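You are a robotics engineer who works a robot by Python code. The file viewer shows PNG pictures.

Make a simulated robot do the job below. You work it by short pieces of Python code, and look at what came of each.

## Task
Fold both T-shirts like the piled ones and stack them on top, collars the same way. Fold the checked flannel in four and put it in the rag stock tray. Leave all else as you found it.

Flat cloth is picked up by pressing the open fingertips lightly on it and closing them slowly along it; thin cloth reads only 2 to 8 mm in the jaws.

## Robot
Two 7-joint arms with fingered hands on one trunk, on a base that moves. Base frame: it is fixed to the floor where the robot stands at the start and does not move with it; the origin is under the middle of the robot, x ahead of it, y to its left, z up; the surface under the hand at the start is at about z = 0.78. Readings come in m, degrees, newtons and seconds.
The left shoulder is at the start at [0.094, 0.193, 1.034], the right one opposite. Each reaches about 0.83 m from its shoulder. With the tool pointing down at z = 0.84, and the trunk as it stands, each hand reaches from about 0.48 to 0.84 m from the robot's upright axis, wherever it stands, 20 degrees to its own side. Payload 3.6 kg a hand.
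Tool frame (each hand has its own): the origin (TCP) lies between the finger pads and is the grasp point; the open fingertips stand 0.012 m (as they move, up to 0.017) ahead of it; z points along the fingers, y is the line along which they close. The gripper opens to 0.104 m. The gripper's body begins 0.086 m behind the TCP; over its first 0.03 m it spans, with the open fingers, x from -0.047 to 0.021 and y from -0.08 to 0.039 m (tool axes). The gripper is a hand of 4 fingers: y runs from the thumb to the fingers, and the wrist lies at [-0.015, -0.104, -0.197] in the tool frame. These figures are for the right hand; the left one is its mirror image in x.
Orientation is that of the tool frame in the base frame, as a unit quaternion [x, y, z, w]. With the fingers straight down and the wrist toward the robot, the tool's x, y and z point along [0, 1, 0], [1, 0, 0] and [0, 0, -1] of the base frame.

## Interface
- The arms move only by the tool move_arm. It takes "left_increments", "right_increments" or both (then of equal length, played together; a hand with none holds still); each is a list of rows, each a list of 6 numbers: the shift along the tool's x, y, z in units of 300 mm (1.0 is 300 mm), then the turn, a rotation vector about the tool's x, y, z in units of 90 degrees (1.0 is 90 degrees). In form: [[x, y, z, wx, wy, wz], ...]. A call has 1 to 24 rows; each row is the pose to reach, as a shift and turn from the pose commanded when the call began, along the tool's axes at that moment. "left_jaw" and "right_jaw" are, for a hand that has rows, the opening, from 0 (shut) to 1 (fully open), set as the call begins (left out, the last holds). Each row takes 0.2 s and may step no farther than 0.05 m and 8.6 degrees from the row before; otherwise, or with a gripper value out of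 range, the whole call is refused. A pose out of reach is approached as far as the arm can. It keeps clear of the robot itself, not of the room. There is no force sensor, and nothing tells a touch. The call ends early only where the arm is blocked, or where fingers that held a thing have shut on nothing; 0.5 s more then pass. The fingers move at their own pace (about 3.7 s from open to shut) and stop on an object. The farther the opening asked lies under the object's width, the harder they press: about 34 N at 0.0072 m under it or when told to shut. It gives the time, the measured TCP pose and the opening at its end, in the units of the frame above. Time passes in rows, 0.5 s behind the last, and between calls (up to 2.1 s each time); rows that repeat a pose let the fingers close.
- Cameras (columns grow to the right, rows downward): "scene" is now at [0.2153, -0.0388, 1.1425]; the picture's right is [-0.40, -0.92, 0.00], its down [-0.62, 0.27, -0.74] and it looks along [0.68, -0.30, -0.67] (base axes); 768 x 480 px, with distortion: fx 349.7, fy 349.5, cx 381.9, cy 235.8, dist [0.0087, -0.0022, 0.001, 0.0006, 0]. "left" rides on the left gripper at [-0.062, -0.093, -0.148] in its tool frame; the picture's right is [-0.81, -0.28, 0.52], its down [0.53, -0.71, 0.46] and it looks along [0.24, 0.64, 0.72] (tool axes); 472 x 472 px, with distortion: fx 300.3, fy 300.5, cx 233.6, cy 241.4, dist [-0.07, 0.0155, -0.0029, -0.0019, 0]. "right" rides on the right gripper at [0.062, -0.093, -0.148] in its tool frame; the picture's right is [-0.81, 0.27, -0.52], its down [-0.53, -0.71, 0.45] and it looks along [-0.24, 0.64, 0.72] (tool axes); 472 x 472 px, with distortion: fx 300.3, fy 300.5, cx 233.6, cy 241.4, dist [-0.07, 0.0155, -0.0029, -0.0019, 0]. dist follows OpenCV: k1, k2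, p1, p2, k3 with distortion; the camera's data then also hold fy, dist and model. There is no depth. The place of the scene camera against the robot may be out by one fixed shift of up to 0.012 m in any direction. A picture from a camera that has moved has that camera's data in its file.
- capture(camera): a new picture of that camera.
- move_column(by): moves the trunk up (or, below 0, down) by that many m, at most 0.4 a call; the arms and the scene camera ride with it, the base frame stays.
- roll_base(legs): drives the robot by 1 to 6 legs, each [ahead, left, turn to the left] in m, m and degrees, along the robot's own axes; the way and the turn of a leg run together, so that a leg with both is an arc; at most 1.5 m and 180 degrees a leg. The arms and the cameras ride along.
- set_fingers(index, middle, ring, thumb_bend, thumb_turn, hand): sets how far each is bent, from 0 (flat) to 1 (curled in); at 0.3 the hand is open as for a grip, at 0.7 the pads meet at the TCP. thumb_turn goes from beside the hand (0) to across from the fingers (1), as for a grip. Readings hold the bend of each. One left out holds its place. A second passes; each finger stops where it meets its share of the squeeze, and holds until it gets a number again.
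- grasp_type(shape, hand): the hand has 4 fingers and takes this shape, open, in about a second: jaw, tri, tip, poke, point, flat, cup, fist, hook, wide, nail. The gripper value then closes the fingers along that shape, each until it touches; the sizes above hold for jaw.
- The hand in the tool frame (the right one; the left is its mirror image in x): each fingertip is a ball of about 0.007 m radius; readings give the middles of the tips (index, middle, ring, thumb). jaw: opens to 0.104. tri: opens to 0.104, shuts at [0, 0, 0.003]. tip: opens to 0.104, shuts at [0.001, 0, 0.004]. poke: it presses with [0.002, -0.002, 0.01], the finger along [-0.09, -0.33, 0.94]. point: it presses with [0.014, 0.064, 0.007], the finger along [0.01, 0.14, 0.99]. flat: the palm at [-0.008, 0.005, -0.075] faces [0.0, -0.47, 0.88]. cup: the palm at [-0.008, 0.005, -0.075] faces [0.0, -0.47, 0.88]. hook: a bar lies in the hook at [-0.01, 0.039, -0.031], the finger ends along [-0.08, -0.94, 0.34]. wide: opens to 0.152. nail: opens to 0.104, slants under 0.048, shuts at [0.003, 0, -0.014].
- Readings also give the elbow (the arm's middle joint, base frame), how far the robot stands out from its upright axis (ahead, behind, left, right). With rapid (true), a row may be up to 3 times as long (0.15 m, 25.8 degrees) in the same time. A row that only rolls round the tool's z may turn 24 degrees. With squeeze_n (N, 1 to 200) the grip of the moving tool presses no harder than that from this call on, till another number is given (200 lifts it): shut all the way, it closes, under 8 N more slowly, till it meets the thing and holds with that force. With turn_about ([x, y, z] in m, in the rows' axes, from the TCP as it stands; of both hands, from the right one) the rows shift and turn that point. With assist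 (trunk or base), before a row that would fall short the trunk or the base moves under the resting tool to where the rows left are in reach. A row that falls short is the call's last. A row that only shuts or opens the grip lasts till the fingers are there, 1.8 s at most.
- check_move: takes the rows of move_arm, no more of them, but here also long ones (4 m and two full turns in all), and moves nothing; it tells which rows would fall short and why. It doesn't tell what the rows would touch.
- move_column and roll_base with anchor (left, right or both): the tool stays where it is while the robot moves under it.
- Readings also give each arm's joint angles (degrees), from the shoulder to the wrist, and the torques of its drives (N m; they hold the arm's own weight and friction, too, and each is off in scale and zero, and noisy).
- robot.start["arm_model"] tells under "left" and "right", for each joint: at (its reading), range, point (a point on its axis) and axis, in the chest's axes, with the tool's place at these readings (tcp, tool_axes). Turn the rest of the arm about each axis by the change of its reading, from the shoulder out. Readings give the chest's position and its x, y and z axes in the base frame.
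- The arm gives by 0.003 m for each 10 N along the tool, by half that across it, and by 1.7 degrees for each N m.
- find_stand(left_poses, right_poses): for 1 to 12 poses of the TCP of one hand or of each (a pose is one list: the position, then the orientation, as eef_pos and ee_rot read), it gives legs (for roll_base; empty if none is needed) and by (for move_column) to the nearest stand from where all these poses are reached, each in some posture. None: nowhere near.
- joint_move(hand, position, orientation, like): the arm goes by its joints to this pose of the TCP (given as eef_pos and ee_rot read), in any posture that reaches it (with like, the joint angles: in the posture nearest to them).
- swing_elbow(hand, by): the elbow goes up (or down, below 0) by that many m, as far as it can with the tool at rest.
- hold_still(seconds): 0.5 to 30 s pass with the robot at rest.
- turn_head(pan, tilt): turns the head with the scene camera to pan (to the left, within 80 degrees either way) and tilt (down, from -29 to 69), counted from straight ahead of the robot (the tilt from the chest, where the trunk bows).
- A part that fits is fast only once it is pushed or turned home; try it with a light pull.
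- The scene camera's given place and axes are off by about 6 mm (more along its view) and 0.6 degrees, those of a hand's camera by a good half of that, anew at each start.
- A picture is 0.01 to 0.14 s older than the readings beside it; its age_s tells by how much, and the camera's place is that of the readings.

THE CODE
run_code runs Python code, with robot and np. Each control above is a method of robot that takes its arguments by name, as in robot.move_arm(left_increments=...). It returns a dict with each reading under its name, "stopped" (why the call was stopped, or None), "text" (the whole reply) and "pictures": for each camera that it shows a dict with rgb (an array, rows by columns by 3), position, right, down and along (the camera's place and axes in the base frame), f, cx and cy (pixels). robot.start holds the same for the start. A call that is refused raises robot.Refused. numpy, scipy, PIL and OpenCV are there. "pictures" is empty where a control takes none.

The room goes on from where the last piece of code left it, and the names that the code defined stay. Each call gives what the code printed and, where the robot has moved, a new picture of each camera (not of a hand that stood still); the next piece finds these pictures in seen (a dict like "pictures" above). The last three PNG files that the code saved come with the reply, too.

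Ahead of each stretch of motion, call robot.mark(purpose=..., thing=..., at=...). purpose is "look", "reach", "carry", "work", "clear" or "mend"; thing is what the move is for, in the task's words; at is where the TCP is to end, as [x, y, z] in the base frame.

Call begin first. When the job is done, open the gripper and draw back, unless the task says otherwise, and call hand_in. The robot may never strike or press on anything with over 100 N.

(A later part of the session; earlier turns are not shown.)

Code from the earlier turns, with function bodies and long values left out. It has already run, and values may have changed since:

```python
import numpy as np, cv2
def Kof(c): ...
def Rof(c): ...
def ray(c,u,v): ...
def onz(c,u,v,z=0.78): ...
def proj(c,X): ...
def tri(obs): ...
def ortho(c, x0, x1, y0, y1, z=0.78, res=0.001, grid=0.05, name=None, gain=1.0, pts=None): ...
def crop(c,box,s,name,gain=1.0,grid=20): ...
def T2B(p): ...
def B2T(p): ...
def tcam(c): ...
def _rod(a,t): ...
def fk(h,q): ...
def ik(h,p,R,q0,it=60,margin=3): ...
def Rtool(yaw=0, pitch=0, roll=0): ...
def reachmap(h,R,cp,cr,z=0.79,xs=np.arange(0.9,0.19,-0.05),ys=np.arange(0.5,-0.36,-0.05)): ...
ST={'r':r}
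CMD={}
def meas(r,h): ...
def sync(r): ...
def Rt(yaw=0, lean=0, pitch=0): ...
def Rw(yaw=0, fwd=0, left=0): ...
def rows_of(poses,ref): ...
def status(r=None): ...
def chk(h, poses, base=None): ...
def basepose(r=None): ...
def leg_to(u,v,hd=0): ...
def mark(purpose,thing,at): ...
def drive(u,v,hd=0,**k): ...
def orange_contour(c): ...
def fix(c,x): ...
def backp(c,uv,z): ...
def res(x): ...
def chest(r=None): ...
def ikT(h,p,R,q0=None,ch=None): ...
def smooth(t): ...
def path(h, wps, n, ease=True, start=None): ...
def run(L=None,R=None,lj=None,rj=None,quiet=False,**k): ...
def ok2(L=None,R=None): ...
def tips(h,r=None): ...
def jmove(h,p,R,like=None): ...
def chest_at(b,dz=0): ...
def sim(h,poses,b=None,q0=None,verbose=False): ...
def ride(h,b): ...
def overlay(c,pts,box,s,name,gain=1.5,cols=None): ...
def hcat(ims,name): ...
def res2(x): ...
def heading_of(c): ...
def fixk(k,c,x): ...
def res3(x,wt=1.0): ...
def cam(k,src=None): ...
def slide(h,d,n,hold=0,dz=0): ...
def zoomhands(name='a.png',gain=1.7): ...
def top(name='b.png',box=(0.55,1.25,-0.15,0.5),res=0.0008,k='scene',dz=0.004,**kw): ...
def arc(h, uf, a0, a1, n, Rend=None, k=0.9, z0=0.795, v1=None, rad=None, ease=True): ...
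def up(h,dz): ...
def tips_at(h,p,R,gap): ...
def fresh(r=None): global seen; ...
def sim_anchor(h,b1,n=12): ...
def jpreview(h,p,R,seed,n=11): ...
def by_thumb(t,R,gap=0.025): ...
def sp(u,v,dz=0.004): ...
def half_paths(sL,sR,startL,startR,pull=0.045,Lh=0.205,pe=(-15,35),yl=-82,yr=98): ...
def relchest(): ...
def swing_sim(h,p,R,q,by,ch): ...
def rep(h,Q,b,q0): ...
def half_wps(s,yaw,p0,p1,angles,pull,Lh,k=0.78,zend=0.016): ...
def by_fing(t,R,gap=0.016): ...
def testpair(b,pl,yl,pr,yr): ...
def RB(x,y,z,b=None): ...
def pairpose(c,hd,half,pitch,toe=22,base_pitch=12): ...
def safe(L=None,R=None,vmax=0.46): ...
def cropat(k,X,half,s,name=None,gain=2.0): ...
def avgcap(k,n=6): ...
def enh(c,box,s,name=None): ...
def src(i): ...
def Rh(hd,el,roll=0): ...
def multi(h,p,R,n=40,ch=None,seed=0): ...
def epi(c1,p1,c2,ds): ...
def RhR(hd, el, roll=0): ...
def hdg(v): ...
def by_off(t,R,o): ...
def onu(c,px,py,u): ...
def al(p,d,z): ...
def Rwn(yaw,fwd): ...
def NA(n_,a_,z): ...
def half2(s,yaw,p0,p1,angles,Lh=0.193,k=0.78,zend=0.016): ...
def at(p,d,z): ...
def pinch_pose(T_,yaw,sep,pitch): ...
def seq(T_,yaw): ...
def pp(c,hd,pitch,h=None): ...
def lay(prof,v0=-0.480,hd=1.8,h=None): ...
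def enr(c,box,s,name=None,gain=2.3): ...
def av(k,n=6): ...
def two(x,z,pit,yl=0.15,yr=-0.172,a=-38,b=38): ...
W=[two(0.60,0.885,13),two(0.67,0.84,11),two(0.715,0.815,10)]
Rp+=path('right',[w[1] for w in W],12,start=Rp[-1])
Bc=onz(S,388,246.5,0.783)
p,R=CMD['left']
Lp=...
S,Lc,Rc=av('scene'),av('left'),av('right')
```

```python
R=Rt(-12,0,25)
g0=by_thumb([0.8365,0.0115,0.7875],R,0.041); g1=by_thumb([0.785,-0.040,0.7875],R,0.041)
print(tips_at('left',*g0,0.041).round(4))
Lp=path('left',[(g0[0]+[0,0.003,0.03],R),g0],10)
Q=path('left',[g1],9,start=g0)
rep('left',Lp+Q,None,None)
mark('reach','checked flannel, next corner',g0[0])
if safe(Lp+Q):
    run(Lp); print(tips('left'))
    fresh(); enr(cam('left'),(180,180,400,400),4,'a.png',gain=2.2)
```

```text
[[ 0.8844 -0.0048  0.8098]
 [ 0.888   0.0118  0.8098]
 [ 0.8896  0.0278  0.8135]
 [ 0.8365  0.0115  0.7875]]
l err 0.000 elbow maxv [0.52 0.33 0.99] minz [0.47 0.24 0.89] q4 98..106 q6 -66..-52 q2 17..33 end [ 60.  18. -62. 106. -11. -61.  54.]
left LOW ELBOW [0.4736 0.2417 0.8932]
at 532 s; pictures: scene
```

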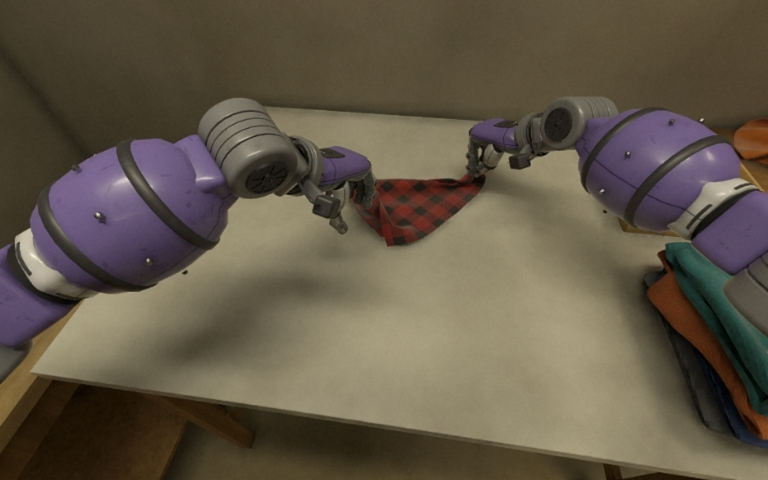

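```python
R=Rt(-18,0,21)
g0=by_thumb([0.8365,0.0115,0.7875],R,0.041); g1=by_thumb([0.785,-0.040,0.7875],R,0.041)
print(tips_at('left',*g0,0.041).round(4))
Lp=path('left',[(g0[0]+[0,0.003,0.03],R),g0],10)
Q=path('left',[g1],9,start=g0)
rep('left',Lp+Q,None,None)
mark('reach','checked flannel, next corner',g0[0])
if safe(Lp+Q):
    run(Lp); print(tips('left'))
    fresh(); enr(cam('left'),(180,180,400,400),4,'a.png',gain=2.2)
```

```text
[[ 0.8838 -0.0102  0.8063]
 [ 0.8891  0.006   0.8063]
 [ 0.8927  0.0216  0.81  ]
 [ 0.8365  0.0115  0.7875]]
l err 0.000 elbow maxv [0.52 0.33 0.99] minz [0.49 0.25 0.9 ] q4 96..106 q6 -66..-49 q2 18..33 end [ 63.  19. -62. 105.  -0. -59.  47.]
t 534.5 stopped None base [ 0.2712 -0.0479] 7.5 chest z 1.16
left [0.8589 0.0044 0.8028] err [-0.001   0.0005  0.0026] ang 0.3 gap 0.0409 elbow [0.5  0.28 0.93] q [68.4, 23.2, -59.4, 97.0, 9.2, -50.5, 42.5]
right [ 1.0022 -0.1236  0.8156] err [-0.0004  0.0014  0.0006] ang 0.3 gap 0.0 elbow [ 0.64 -0.33  1.03] q [90.6, 30.7, -62.7, 56.4, 74.4, -39.3, -15.3]
[[ 0.8833 -0.0099  0.8095]
 [ 0.8881  0.0069  0.8102]
 [ 0.893   0.0214  0.8127]
 [ 0.8348  0.0125  0.7902]]
at 535 s; pictures: scene, left, a.png
```

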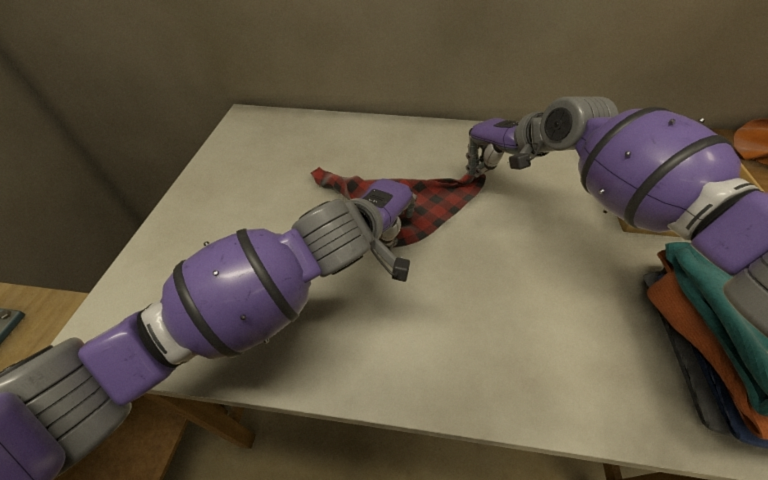

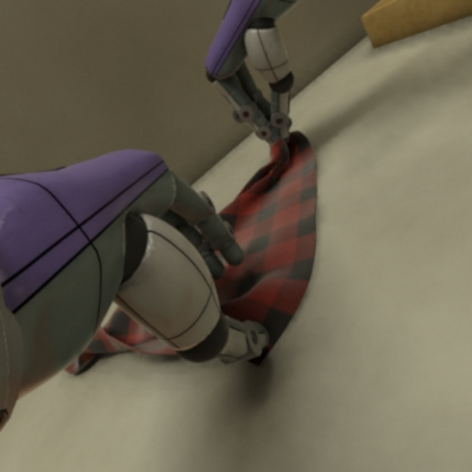

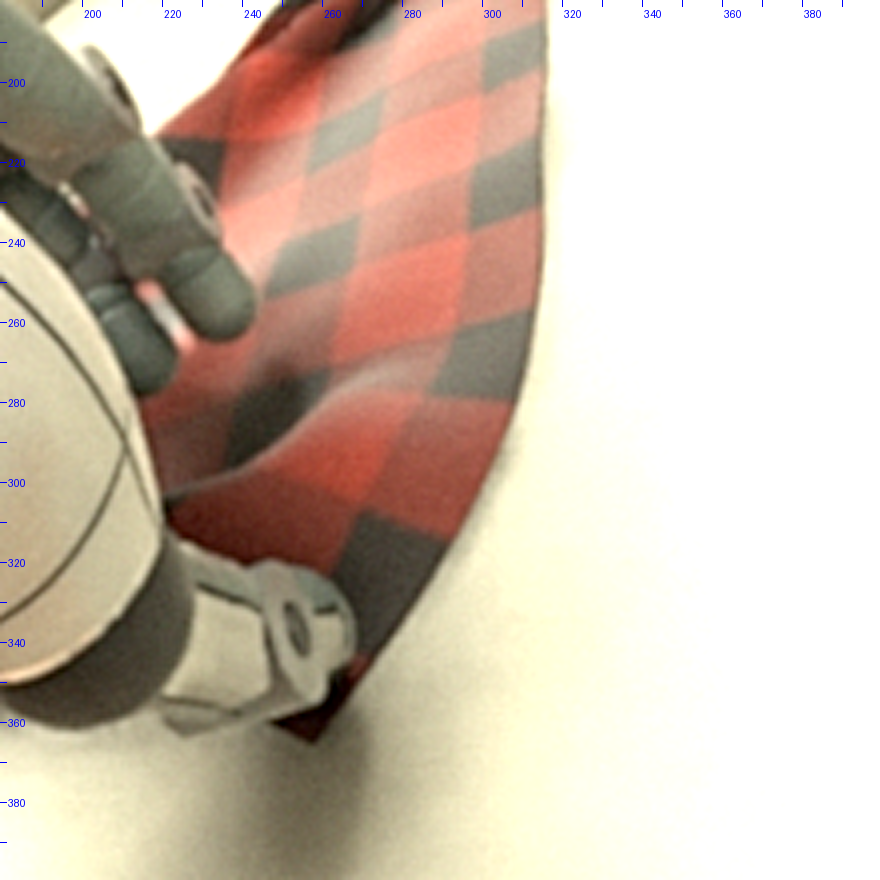

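```python
mark('work','checked flannel, draw the corner out',g1[0])
Q=path('left',[(g1[0]+[0,0,0.0005],g1[1])],9)
run(Q); print(tips('left'))
S,Lc,Rc=av('scene'),av('left'),av('right')
enr(Lc,(40,150,360,420),3,'a.png',gain=2.2); enr(S,(290,150,510,310),5,'b.png',gain=2.0)
```

```text
t 536.8 stopped None base [ 0.2712 -0.0479] 7.5 chest z 1.16
left [ 0.8087 -0.0465  0.803 ] err [0.0003 0.0011 0.0023] ang 0.2 gap 0.042 elbow [0.48 0.25 0.9 ] q [62.6, 18.7, -60.8, 105.1, -0.3, -59.6, 45.9]
right [ 1.0023 -0.1236  0.8152] err [-0.0003  0.0015  0.0002] ang 0.3 gap 0.0 elbow [ 0.64 -0.33  1.03] q [90.6, 30.7, -62.7, 56.4, 74.4, -39.3, -15.3]
[[ 0.8331 -0.0608  0.8097]
 [ 0.8379 -0.0441  0.8104]
 [ 0.8429 -0.0296  0.8129]
 [ 0.7841 -0.0386  0.7897]]
at 537 s; pictures: scene, left, a.png, b.png
```

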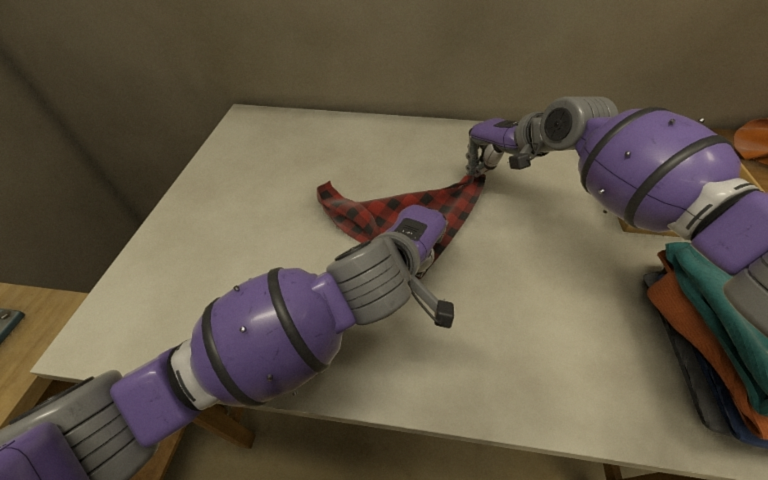

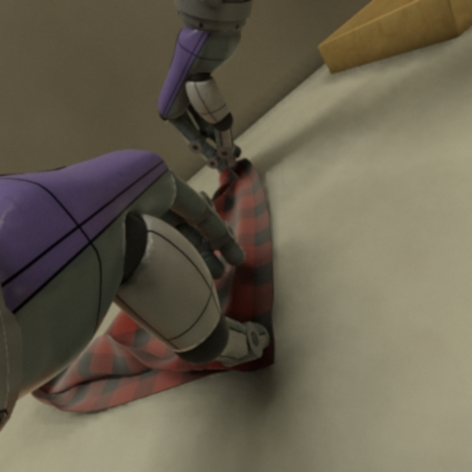

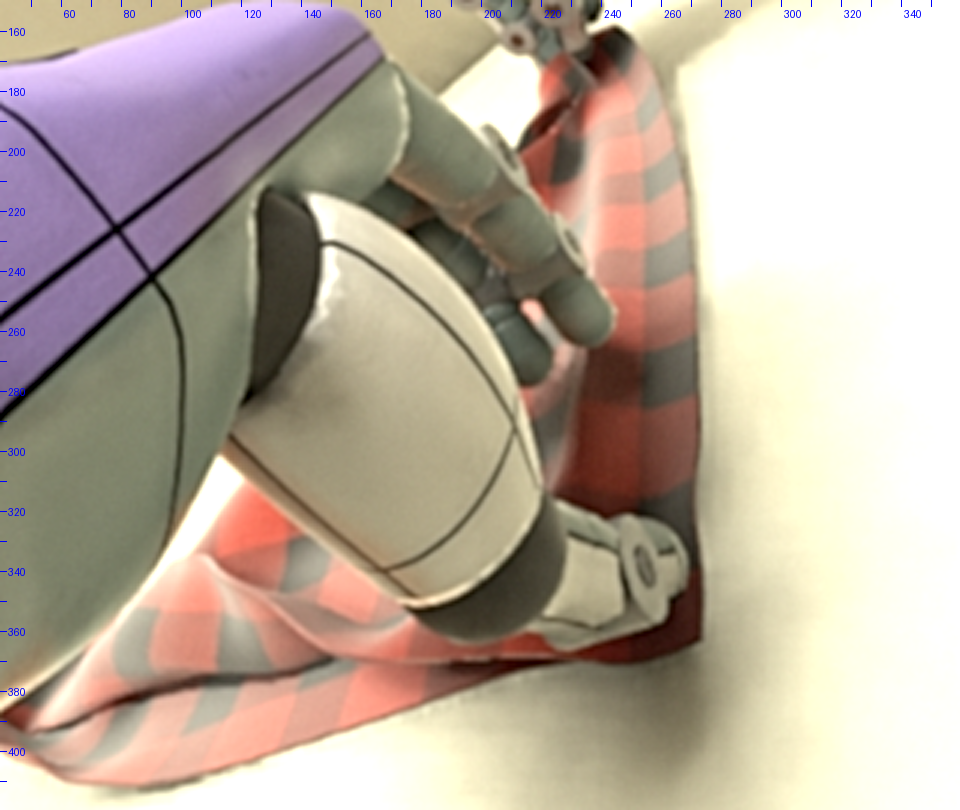

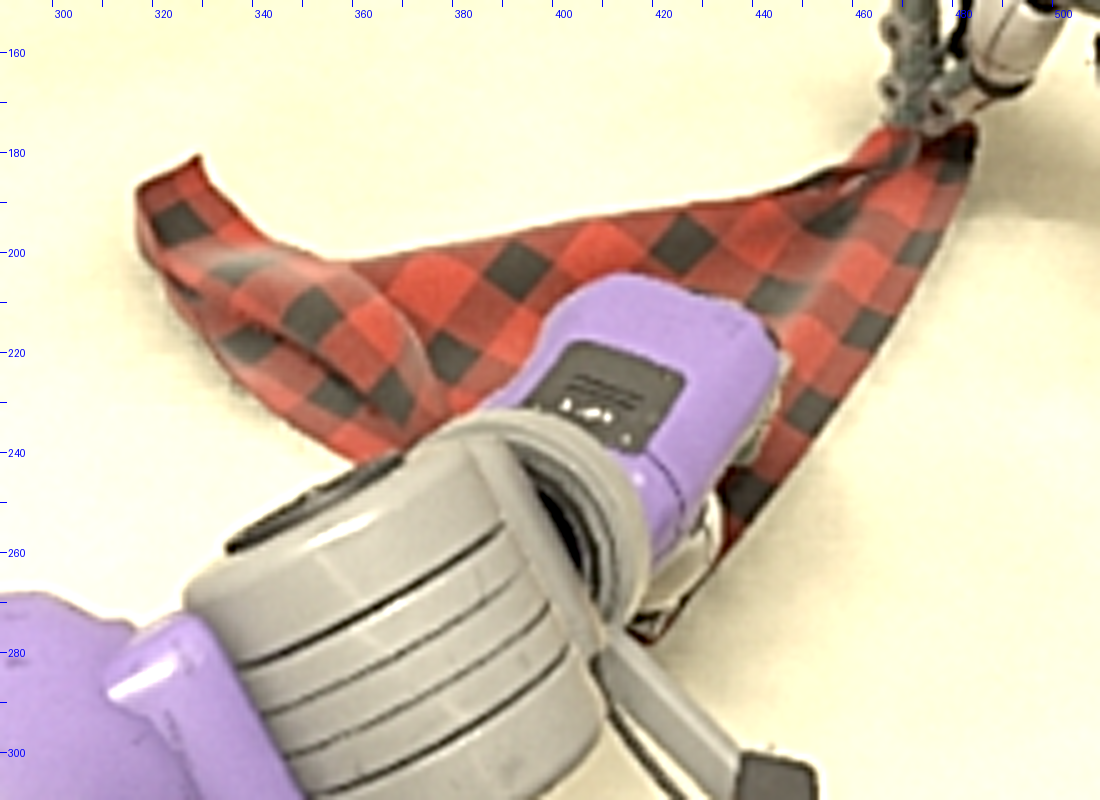

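```python
hcat([ortho(c,0.74,1.02,-0.15,0.22,z=0.784,res=0.0006,gain=1.9,grid=0.05) for c in (S,Lc,Rc)],'b.png')
for p_ in ((273,363),(250,370),(215,371),(160,388),(100,410)): print(onz(Lc,*p_,0.783).round(3))
enr(Lc,(150,320,300,400),8,'a.png',gain=3.2)
```

```text
[ 0.769 -0.039  0.783]
[ 0.775 -0.027  0.783]
[ 0.793 -0.008  0.783]
[0.814 0.032 0.783]
[0.841 0.088 0.783]
at 537 s; pictures: b.png, a.png
```

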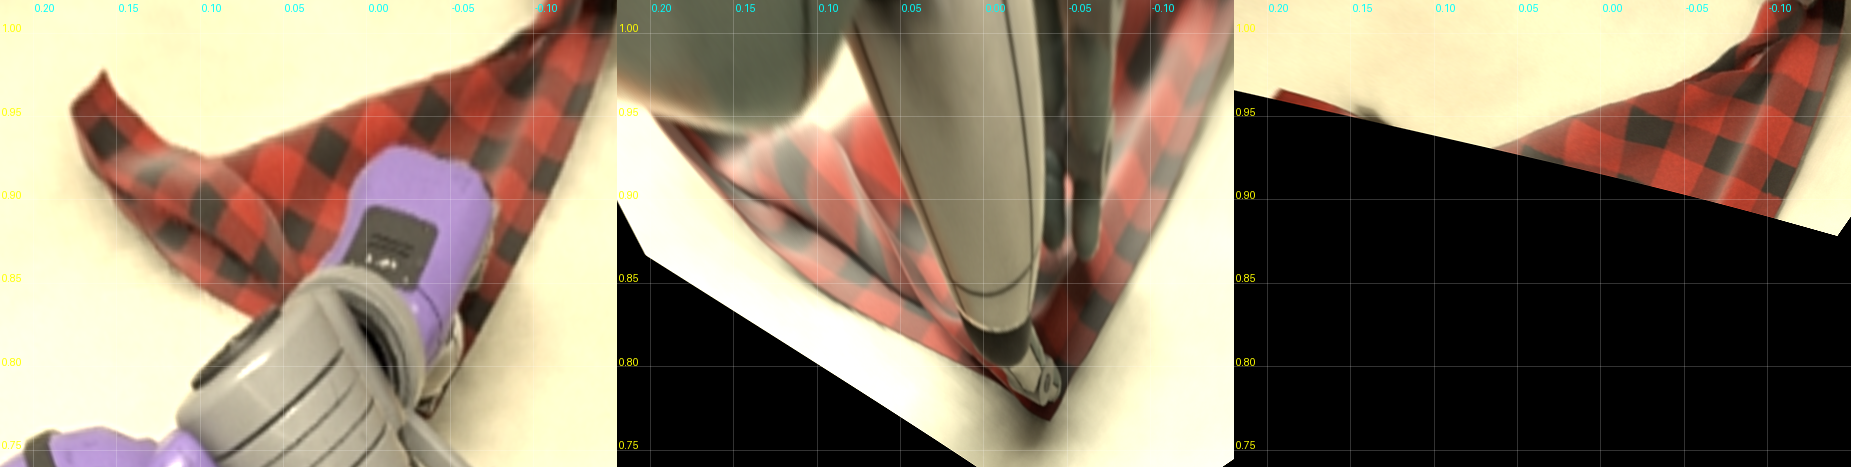

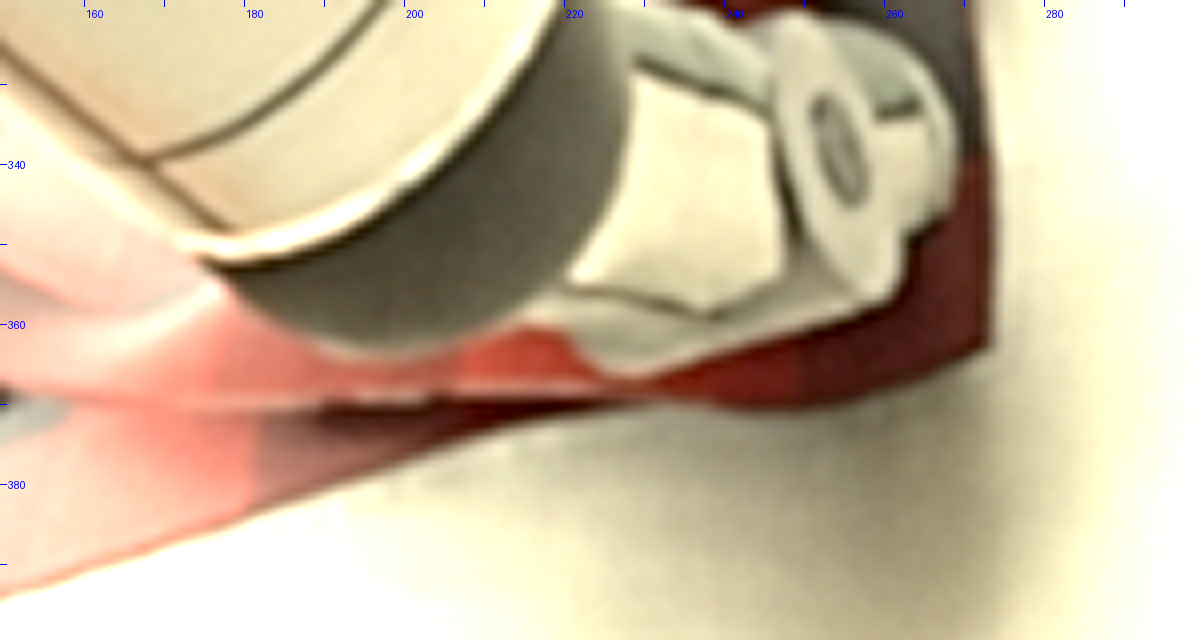

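```python
T0=np.array([0.785,-0.040,0.7878])
Q=[by_thumb(T0,Rt(-18-6*s,0,21*(1-s)),0.042) for s in (0.15,0.35,0.58,0.8,0.95,1.0)]
mark('reach','checked flannel, next corner',Q[-1][0])
if safe(Q):
    run(Q); print(tips('left'))
    fresh(); i1=enr(cam('left'),(180,200,380,400),4,gain=2.4)
    run(slide('left',0.016,6,3,dz=-0.0003),lj=0); print(tips('left'),ST['r']['left_fingertips'])
    fresh(); hcat([i1,enr(cam('left'),(180,200,380,400),4,gain=2.4)],'a.png')
```

```text
t 538.6 stopped None base [ 0.2712 -0.0479] 7.5 chest z 1.1598
left [ 0.8115 -0.0515  0.7934] err [ 0.0009 -0.0001  0.0026] ang 0.5 gap 0.0426 elbow [0.54 0.23 0.94] q [75.5, 13.4, -62.4, 92.8, 27.0, -71.0, 33.1]
right [ 1.0023 -0.1235  0.8154] err [-0.0003  0.0016  0.0004] ang 0.3 gap 0.0 elbow [ 0.64 -0.33  1.03] q [90.6, 30.8, -62.7, 56.5, 74.4, -39.3, -15.2]
[[ 0.8348 -0.0685  0.7899]
 [ 0.8406 -0.0521  0.7899]
 [ 0.8487 -0.0389  0.7931]
 [ 0.7828 -0.0407  0.7907]]
t 540.9 stopped None base [ 0.2712 -0.0479] 7.5 chest z 1.1597
left [ 0.8259 -0.0581  0.7939] err [ 0.0007 -0.0002  0.0034] ang 0.7 gap 0.0 elbow [0.55 0.22 0.95] q [76.8, 11.3, -62.2, 88.5, 27.5, -69.6, 31.7]
right [ 1.0021 -0.1236  0.8152] err [-0.0005  0.0014  0.0002] ang 0.3 gap 0.0 elbow [ 0.64 -0.33  1.03] q [90.6, 30.8, -62.7, 56.5, 74.4, -39.4, -15.2]
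[[ 0.825  -0.0652  0.7895]
 [ 0.8347 -0.0487  0.7904]
 [ 0.8372 -0.0323  0.7936]
 [ 0.8171 -0.0531  0.7902]] [[-0.0069, 0.002, 0.0044], [0.0121, 0.0042, 0.0036], [0.0281, -0.0001, 0.0004], [0.0009, -0.0101, 0.0036]]
at 541 s; pictures: scene, left, a.png
```

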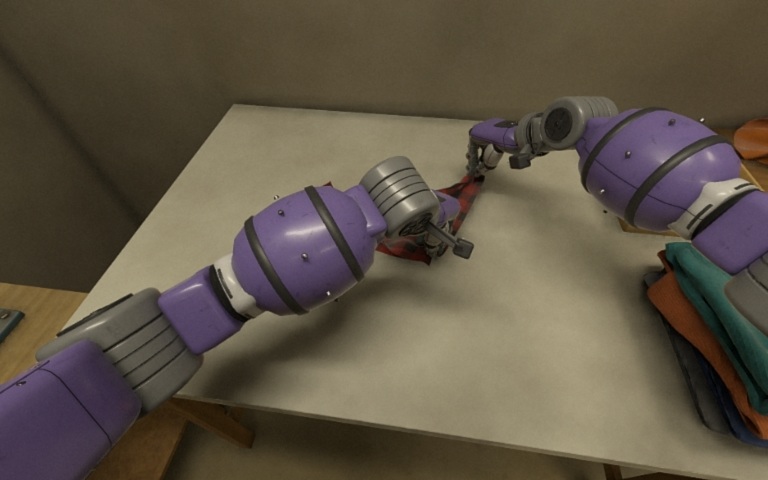

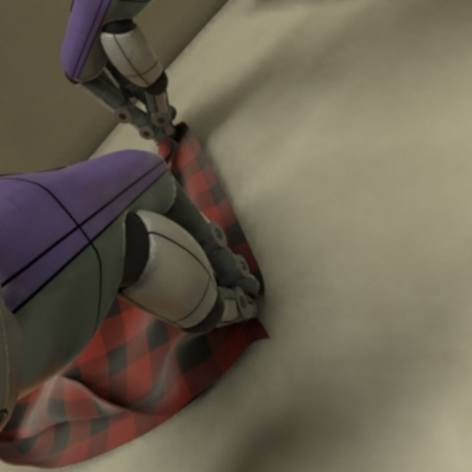

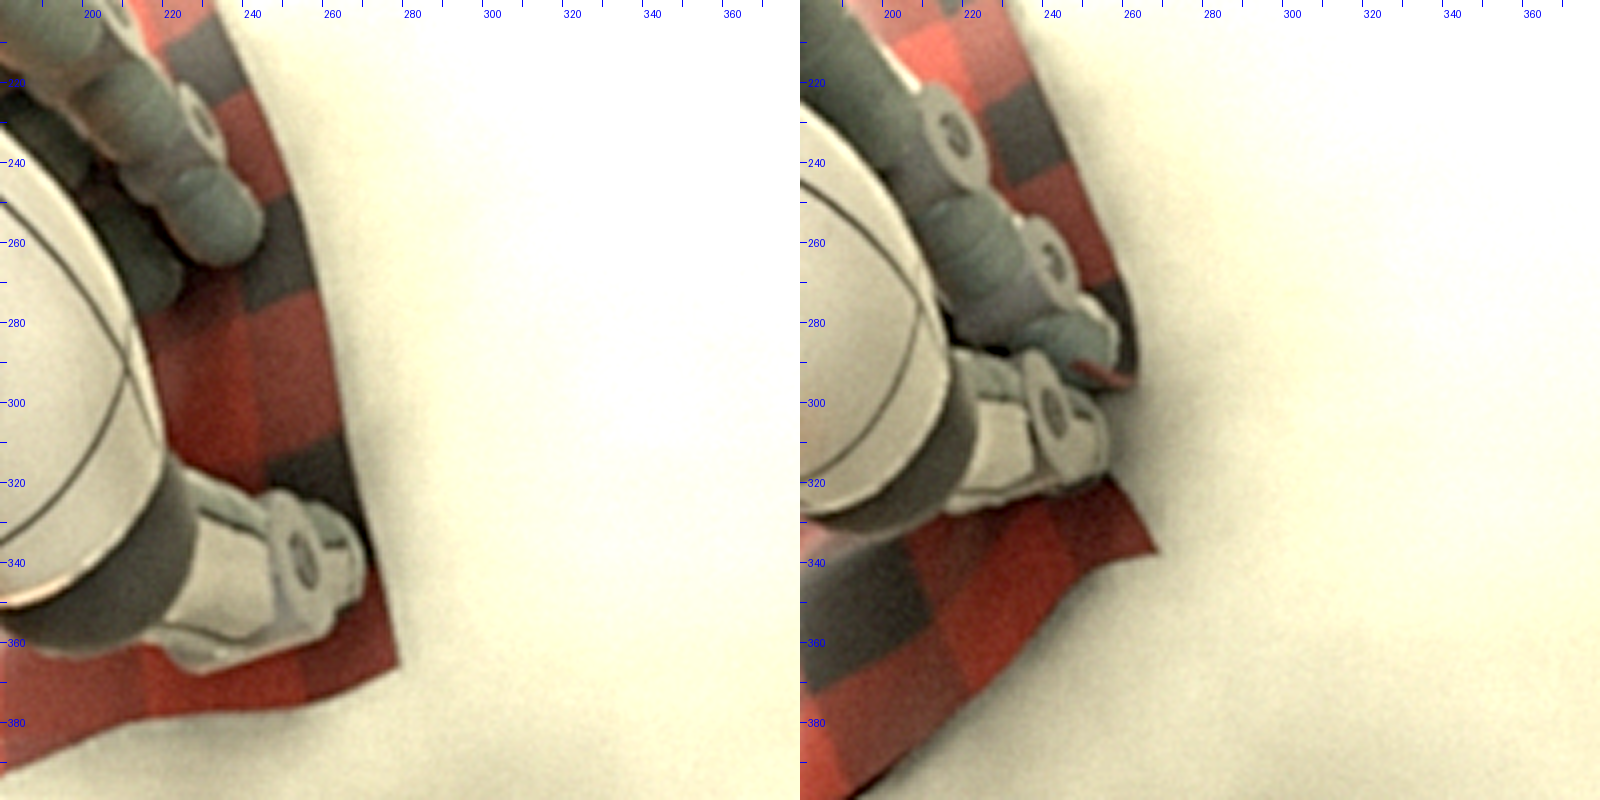

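```python
def pair(c,ang,half,yl,yr,pit):
    a=np.radians(ang); e=np.array([np.cos(a),np.sin(a),0]); return (np.array(c)-half*e,Rt(yl,0,pit)),(np.array(c)+half*e,Rt(yr,0,pit))
W=[pair([0.912,-0.08,0.85],-26,0.094,-30,34,6),pair([0.90,-0.03,0.92],-55,0.094,-48,22,9)]
Lp=path('left',[w[0] for w in W],11); Rp=path('right',[w[1] for w in W],11)
print([round(np.linalg.norm(a[0]-b_[0]),3) for a,b_ in zip(Lp,Rp)])
rep('left',Lp,None,None); rep('right',Rp,None,None)
mark('work','checked flannel, spread it',Lp[-1][0])
if safe(Lp,Rp): run(Lp,Rp)
fresh(); enr(cam('scene'),(290,100,510,300),4,'b.png',gain=2.0)
```

```text
[np.float64(0.191), np.float64(0.19), np.float64(0.188), np.float64(0.187), np.float64(0.185), np.float64(0.183), np.float64(0.181), np.float64(0.182), np.float64(0.183), np.float64(0.186), np.float64(0.188)]
l err 0.000 elbow maxv [0.54 0.32 1.01] minz [0.55 0.22 0.95] q4 89..98 q6 -69..-64 q2 11..30 end [ 86.  30. -51.  94.  67. -65.  -7.]
r err 0.000 elbow maxv [ 0.64 -0.33  1.03] minz [ 0.64 -0.33  1.03] q4 56..88 q6 -59..-40 q2 30..39 end [ 97.  40. -65.  88.  48. -59.  34.]
t 543.8 stopped None base [ 0.2712 -0.0479] 7.5 chest z 1.1605
left [0.8457 0.0476 0.9202] err [-0.0004  0.0006  0.0002] ang 0.2 gap 0.0 elbow [0.54 0.32 1.01] q [86.2, 30.2, -50.9, 94.2, 66.8, -64.6, -7.0]
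right [ 0.9537 -0.1062  0.92  ] err [-0.0002  0.0008  0.    ] ang 0.3 gap 0.0 elbow [ 0.63 -0.37  1.06] q [96.5, 39.4, -64.7, 88.1, 48.1, -59.2, 33.4]
at 544 s; pictures: scene, right, left, b.png
```

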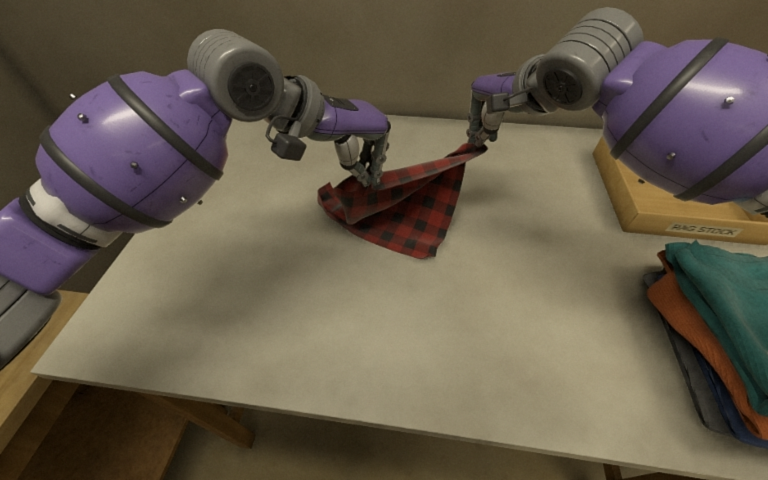

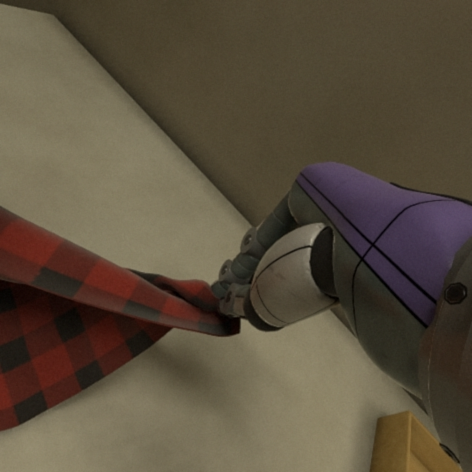

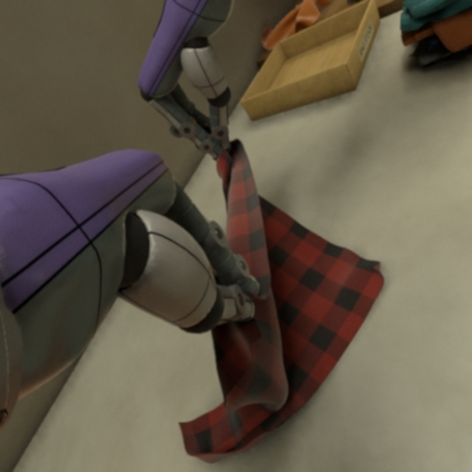

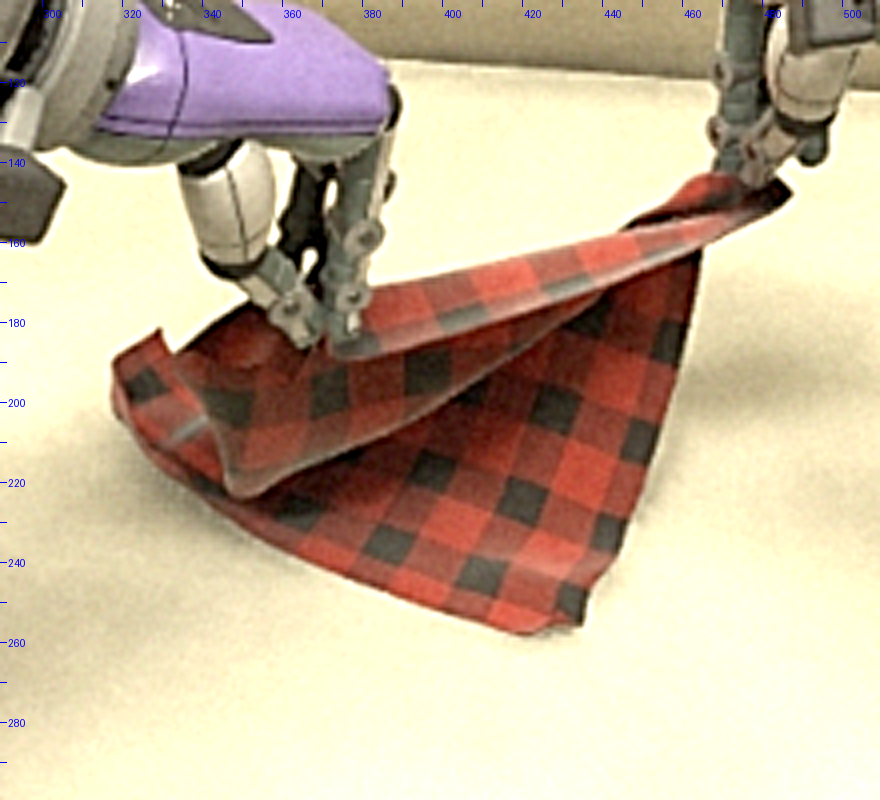

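```python
W=[pair(RB(0.635,-0.02,1.01),-72,0.095,-56,15,13),pair(RB(0.64,-0.02,1.11),-82.5,0.096,-60,10,18)]
Lp=path('left',[w[0] for w in W],12); Rp=path('right',[w[1] for w in W],12)
rep('left',Lp,None,None); rep('right',Rp,None,None)
mark('work','checked flannel, spread it',Lp[-1][0])
if safe(Lp,Rp): run(Lp,Rp)
fresh(); enr(cam('scene'),(270,0,520,250),4,'b.png',gain=2.0)
```

```text
l err 0.000 elbow maxv [0.55 0.33 1.05] minz [0.54 0.32 1.02] q4 66..93 q6 -79..-64 q2 26..32 end [108.  26. -40.  67.  92. -80. -34.]
r err 0.000 elbow maxv [ 0.66 -0.36  1.13] minz [ 0.63 -0.37  1.06] q4 89..101 q6 -85..-60 q2 35..39 end [113.  36. -59. 101.  43. -85.  52.]
t 546.9 stopped None base [ 0.2712 -0.0479] 7.5 chest z 1.1608
left [0.8951 0.1117 1.1097] err [-0.0006  0.0007 -0.0003] ang 0.3 gap 0.0 elbow [0.59 0.31 1.11] q [107.4, 25.9, -38.9, 66.6, 91.1, -80.7, -34.2]
right [ 0.92   -0.0778  1.1105] err [-0.0009  0.0016  0.0005] ang 0.2 gap 0.0 elbow [ 0.66 -0.36  1.14] q [112.8, 35.6, -59.5, 101.4, 43.3, -85.2, 52.0]
at 547 s; pictures: scene, right, left, b.png
```

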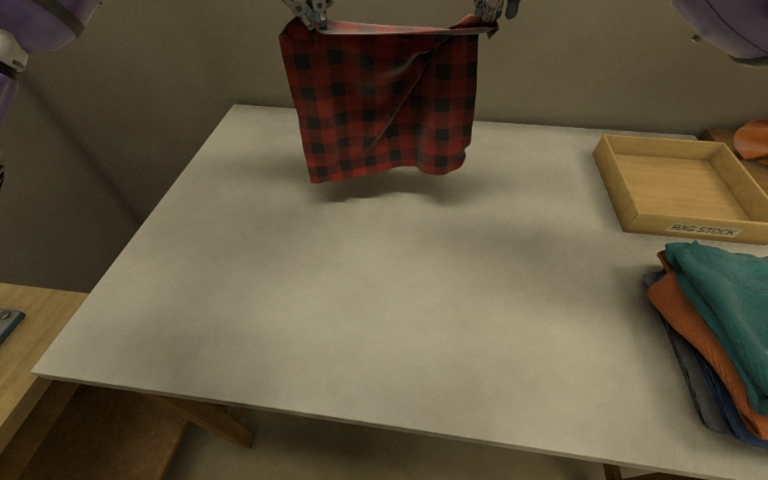

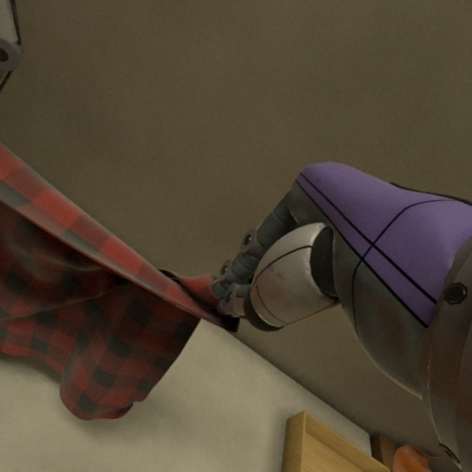

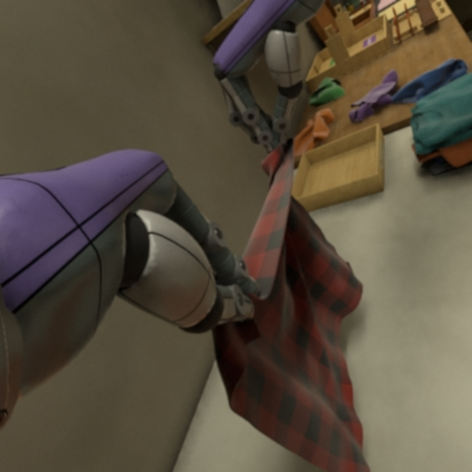

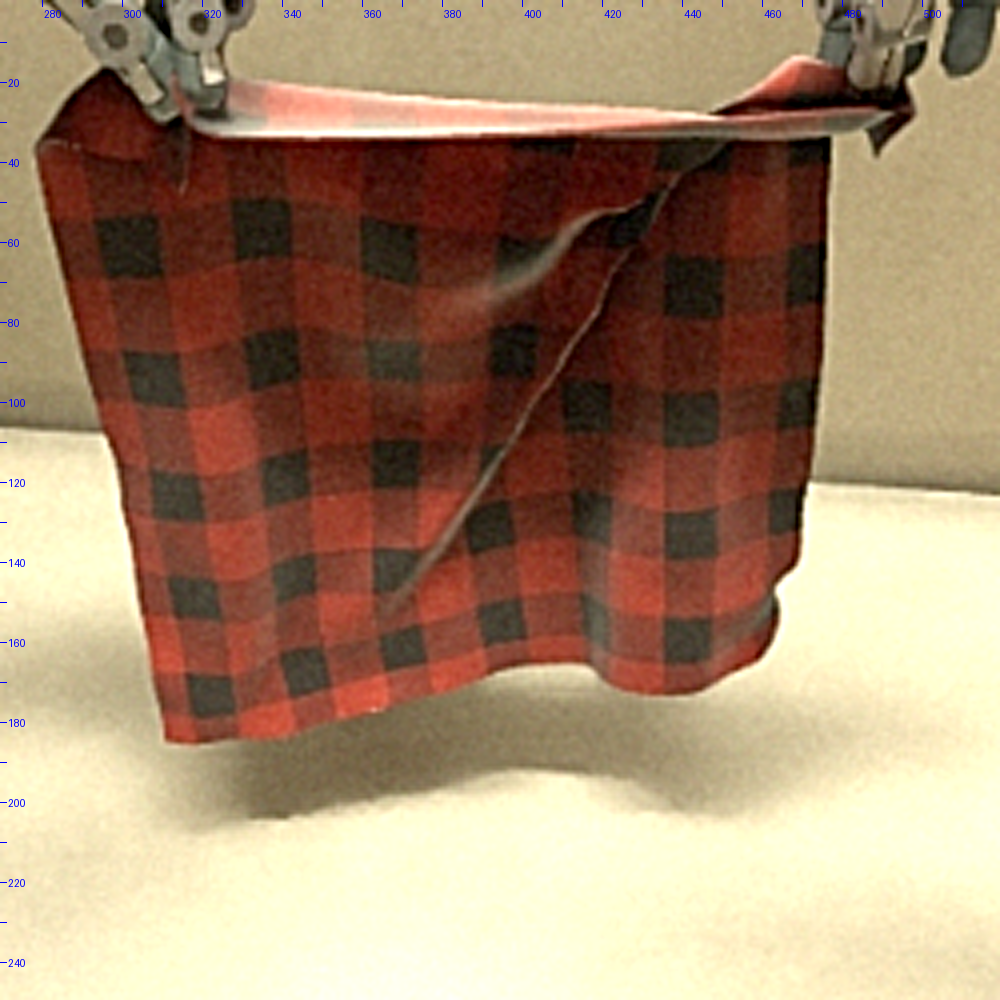

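```python
S,Lc,Rc=av('scene'),av('left'),av('right')
epi(S,(436,173),Rc,[0.52,0.55,0.58,0.61])
def pr(x,z,yl,yr,pit,y=-0.02,half=0.096): return pair(RB(x,y,z),-82.5,half,yl,yr,pit)
W=[pr(0.70,1.095,-48,10,20),pr(0.715,1.06,-45,10,20)]
Lp=path('left',[w[0] for w in W],6); Rp=path('right',[w[1] for w in W],6)
W=[pr(0.62,0.97,-52,10,14),pr(0.52,0.875,-60,10,8),pr(0.46,0.822,-64,10,3),pr(0.445,0.802,-66,10,0)]
Lp+=path('left',[w[0] for w in W],18,start=Lp[-1]); Rp+=path('right',[w[1] for w in W],18,start=Rp[-1])
rep('left',Lp,None,None); rep('right',Rp,None,None)
print(safe(Lp,Rp),Lp[-1][0],Rp[-1][0])
```

```text
0.52 [ 0.863 -0.044  0.923] [ 44. 446.]
   0.55 [ 0.886 -0.045  0.903] [ 60. 427.]
   0.58 [ 0.909 -0.047  0.884] [ 72. 412.]
   0.61 [ 0.932 -0.048  0.865] [ 82. 400.]
l err 0.000 elbow maxv [0.45 0.37 0.98] minz [0.45 0.37 0.97] q4 55..111 q6 -79..-62 q2 21..44 end [ 68.  45. -53. 111.  71. -64. -23.]
r err 0.000 elbow maxv [ 0.67 -0.33  1.12] minz [ 0.57 -0.42  1.  ] q4 84..129 q6 -83..-70 q2 30..48 end [ 77.  49. -75. 129.  22. -82.  75.]
True [0.7024 0.0855 0.802 ] [ 0.7275 -0.1048  0.802 ]
at 549 s; pictures: scene
```

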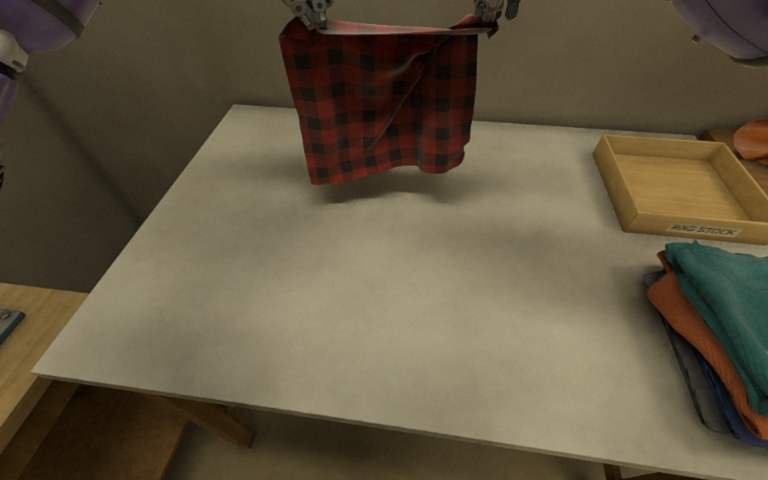

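```python
W=[pr(0.70,1.065,-48,10,19),pr(0.72,1.03,-45,10,18)]
Lp=path('left',[w[0] for w in W],7); Rp=path('right',[w[1] for w in W],7)
W=[pr(0.62,0.95,-52,10,13),pr(0.52,0.865,-60,10,7),pr(0.46,0.82,-64,10,3),pr(0.445,0.803,-66,10,0)]
Lp+=path('left',[w[0] for w in W],17,start=Lp[-1]); Rp+=path('right',[w[1] for w in W],17,start=Rp[-1])
mark('work','checked flannel, lay it flat',Lp[-1][0])
if safe(Lp,Rp): run(Lp,Rp)
S,Lc,Rc=av('scene'),av('left'),av('right')
hcat([ortho(c,0.64,1.04,-0.22,0.22,z=0.784,res=0.0008,gain=1.9,grid=0.05) for c in (S,Lc,Rc)],'b.png')
```

```text
t 554.1 stopped None base [ 0.2712 -0.0479] 7.5 chest z 1.1602
left [0.7029 0.0858 0.8029] err [ 0.0005  0.0003 -0.0001] ang 0.5 gap 0.0 elbow [0.45 0.37 0.98] q [68.7, 45.2, -54.2, 111.5, 70.8, -62.6, -22.8]
right [ 0.727  -0.1037  0.8031] err [-0.0005  0.0012  0.0001] ang 0.4 gap 0.0 elbow [ 0.57 -0.42  1.  ] q [77.0, 48.5, -75.2, 129.0, 21.7, -82.3, 75.1]
at 554 s; pictures: scene, right, left, b.png
```

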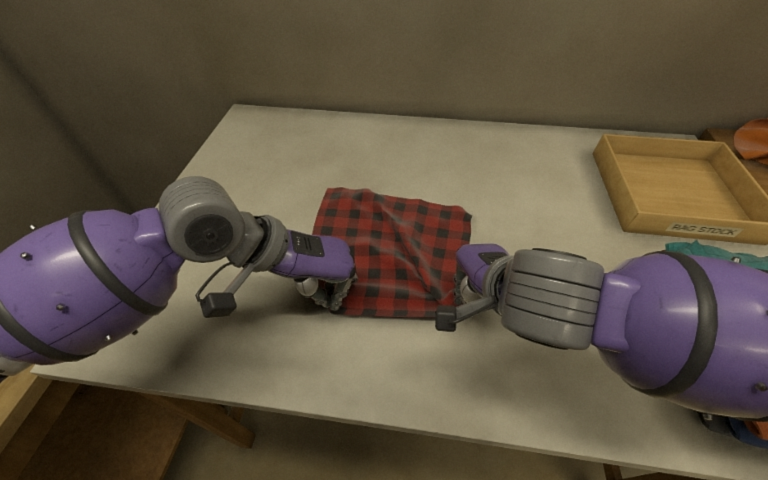

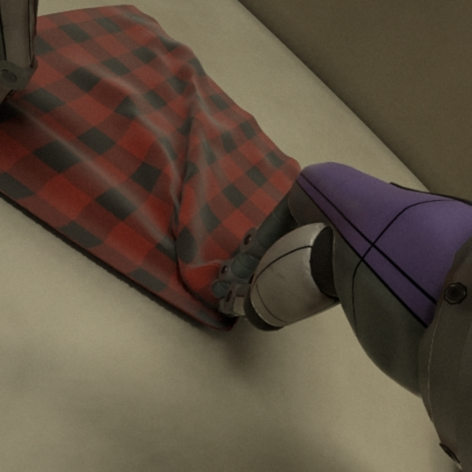

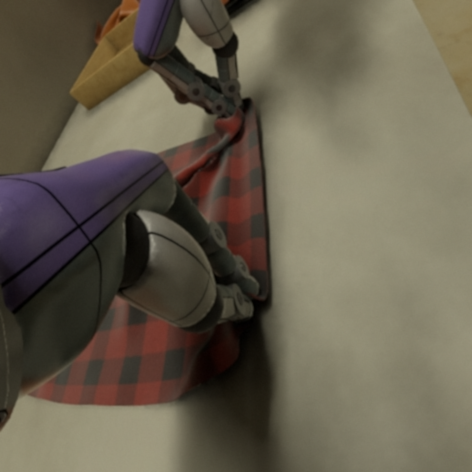

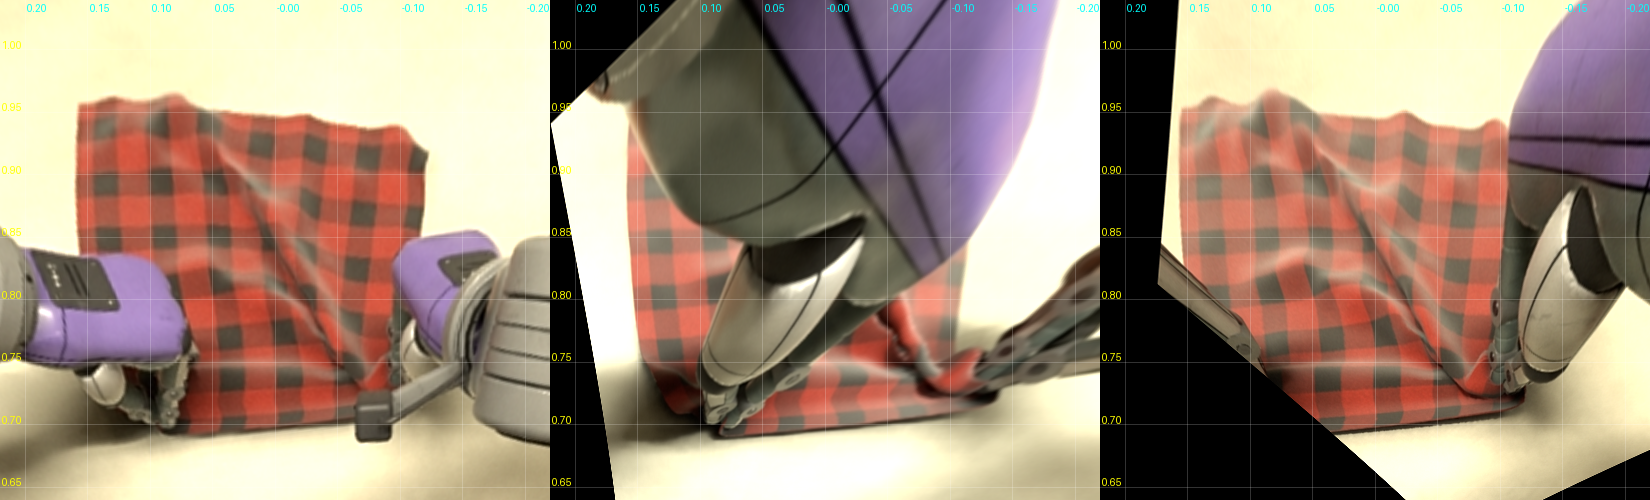

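```python
R=Rt(-80,0,0); p0=np.array([0.700,0.089,0.7925])
Lp=path('left',[(p0,R)],4)
mark('clear','checked flannel, near left corner',p0)
if safe(Lp):
    run(Lp,quiet=True); print(tips('left'))
    Q=slide('left',-0.021,7,1,dz=-0.0005)
    run(Q,lj=0.42); print(tips('left'))
S,Lc,Rc=av('scene'),av('left'),av('right')
enr(Lc,(20,200,320,440),3,'a.png',gain=2.4); enr(Rc,(130,200,300,370),5,'b.png',gain=2.4)
```

```text
[[0.6946 0.0854 0.7911]
 [0.7133 0.0848 0.7887]
 [0.7283 0.0935 0.7943]
 [0.7018 0.097  0.791 ]]
t 557.4 stopped None base [ 0.2712 -0.0479] 7.5 chest z 1.1602
left [0.6964 0.11   0.7925] err [0.0001 0.0003 0.0005] ang 0.3 gap 0.0447 elbow [0.45 0.38 0.98] q [69.8, 46.2, -54.1, 105.1, 83.3, -66.3, -45.0]
right [ 0.7276 -0.1042  0.8031] err [0.0001 0.0007 0.0001] ang 0.2 gap 0.0 elbow [ 0.57 -0.42  1.  ] q [77.1, 48.5, -75.2, 128.9, 21.8, -82.3, 74.9]
[[0.6961 0.0806 0.7882]
 [0.7119 0.0836 0.7888]
 [0.7279 0.086  0.7928]
 [0.6908 0.1402 0.7897]]
at 558 s; pictures: scene, left, a.png, b.png
```

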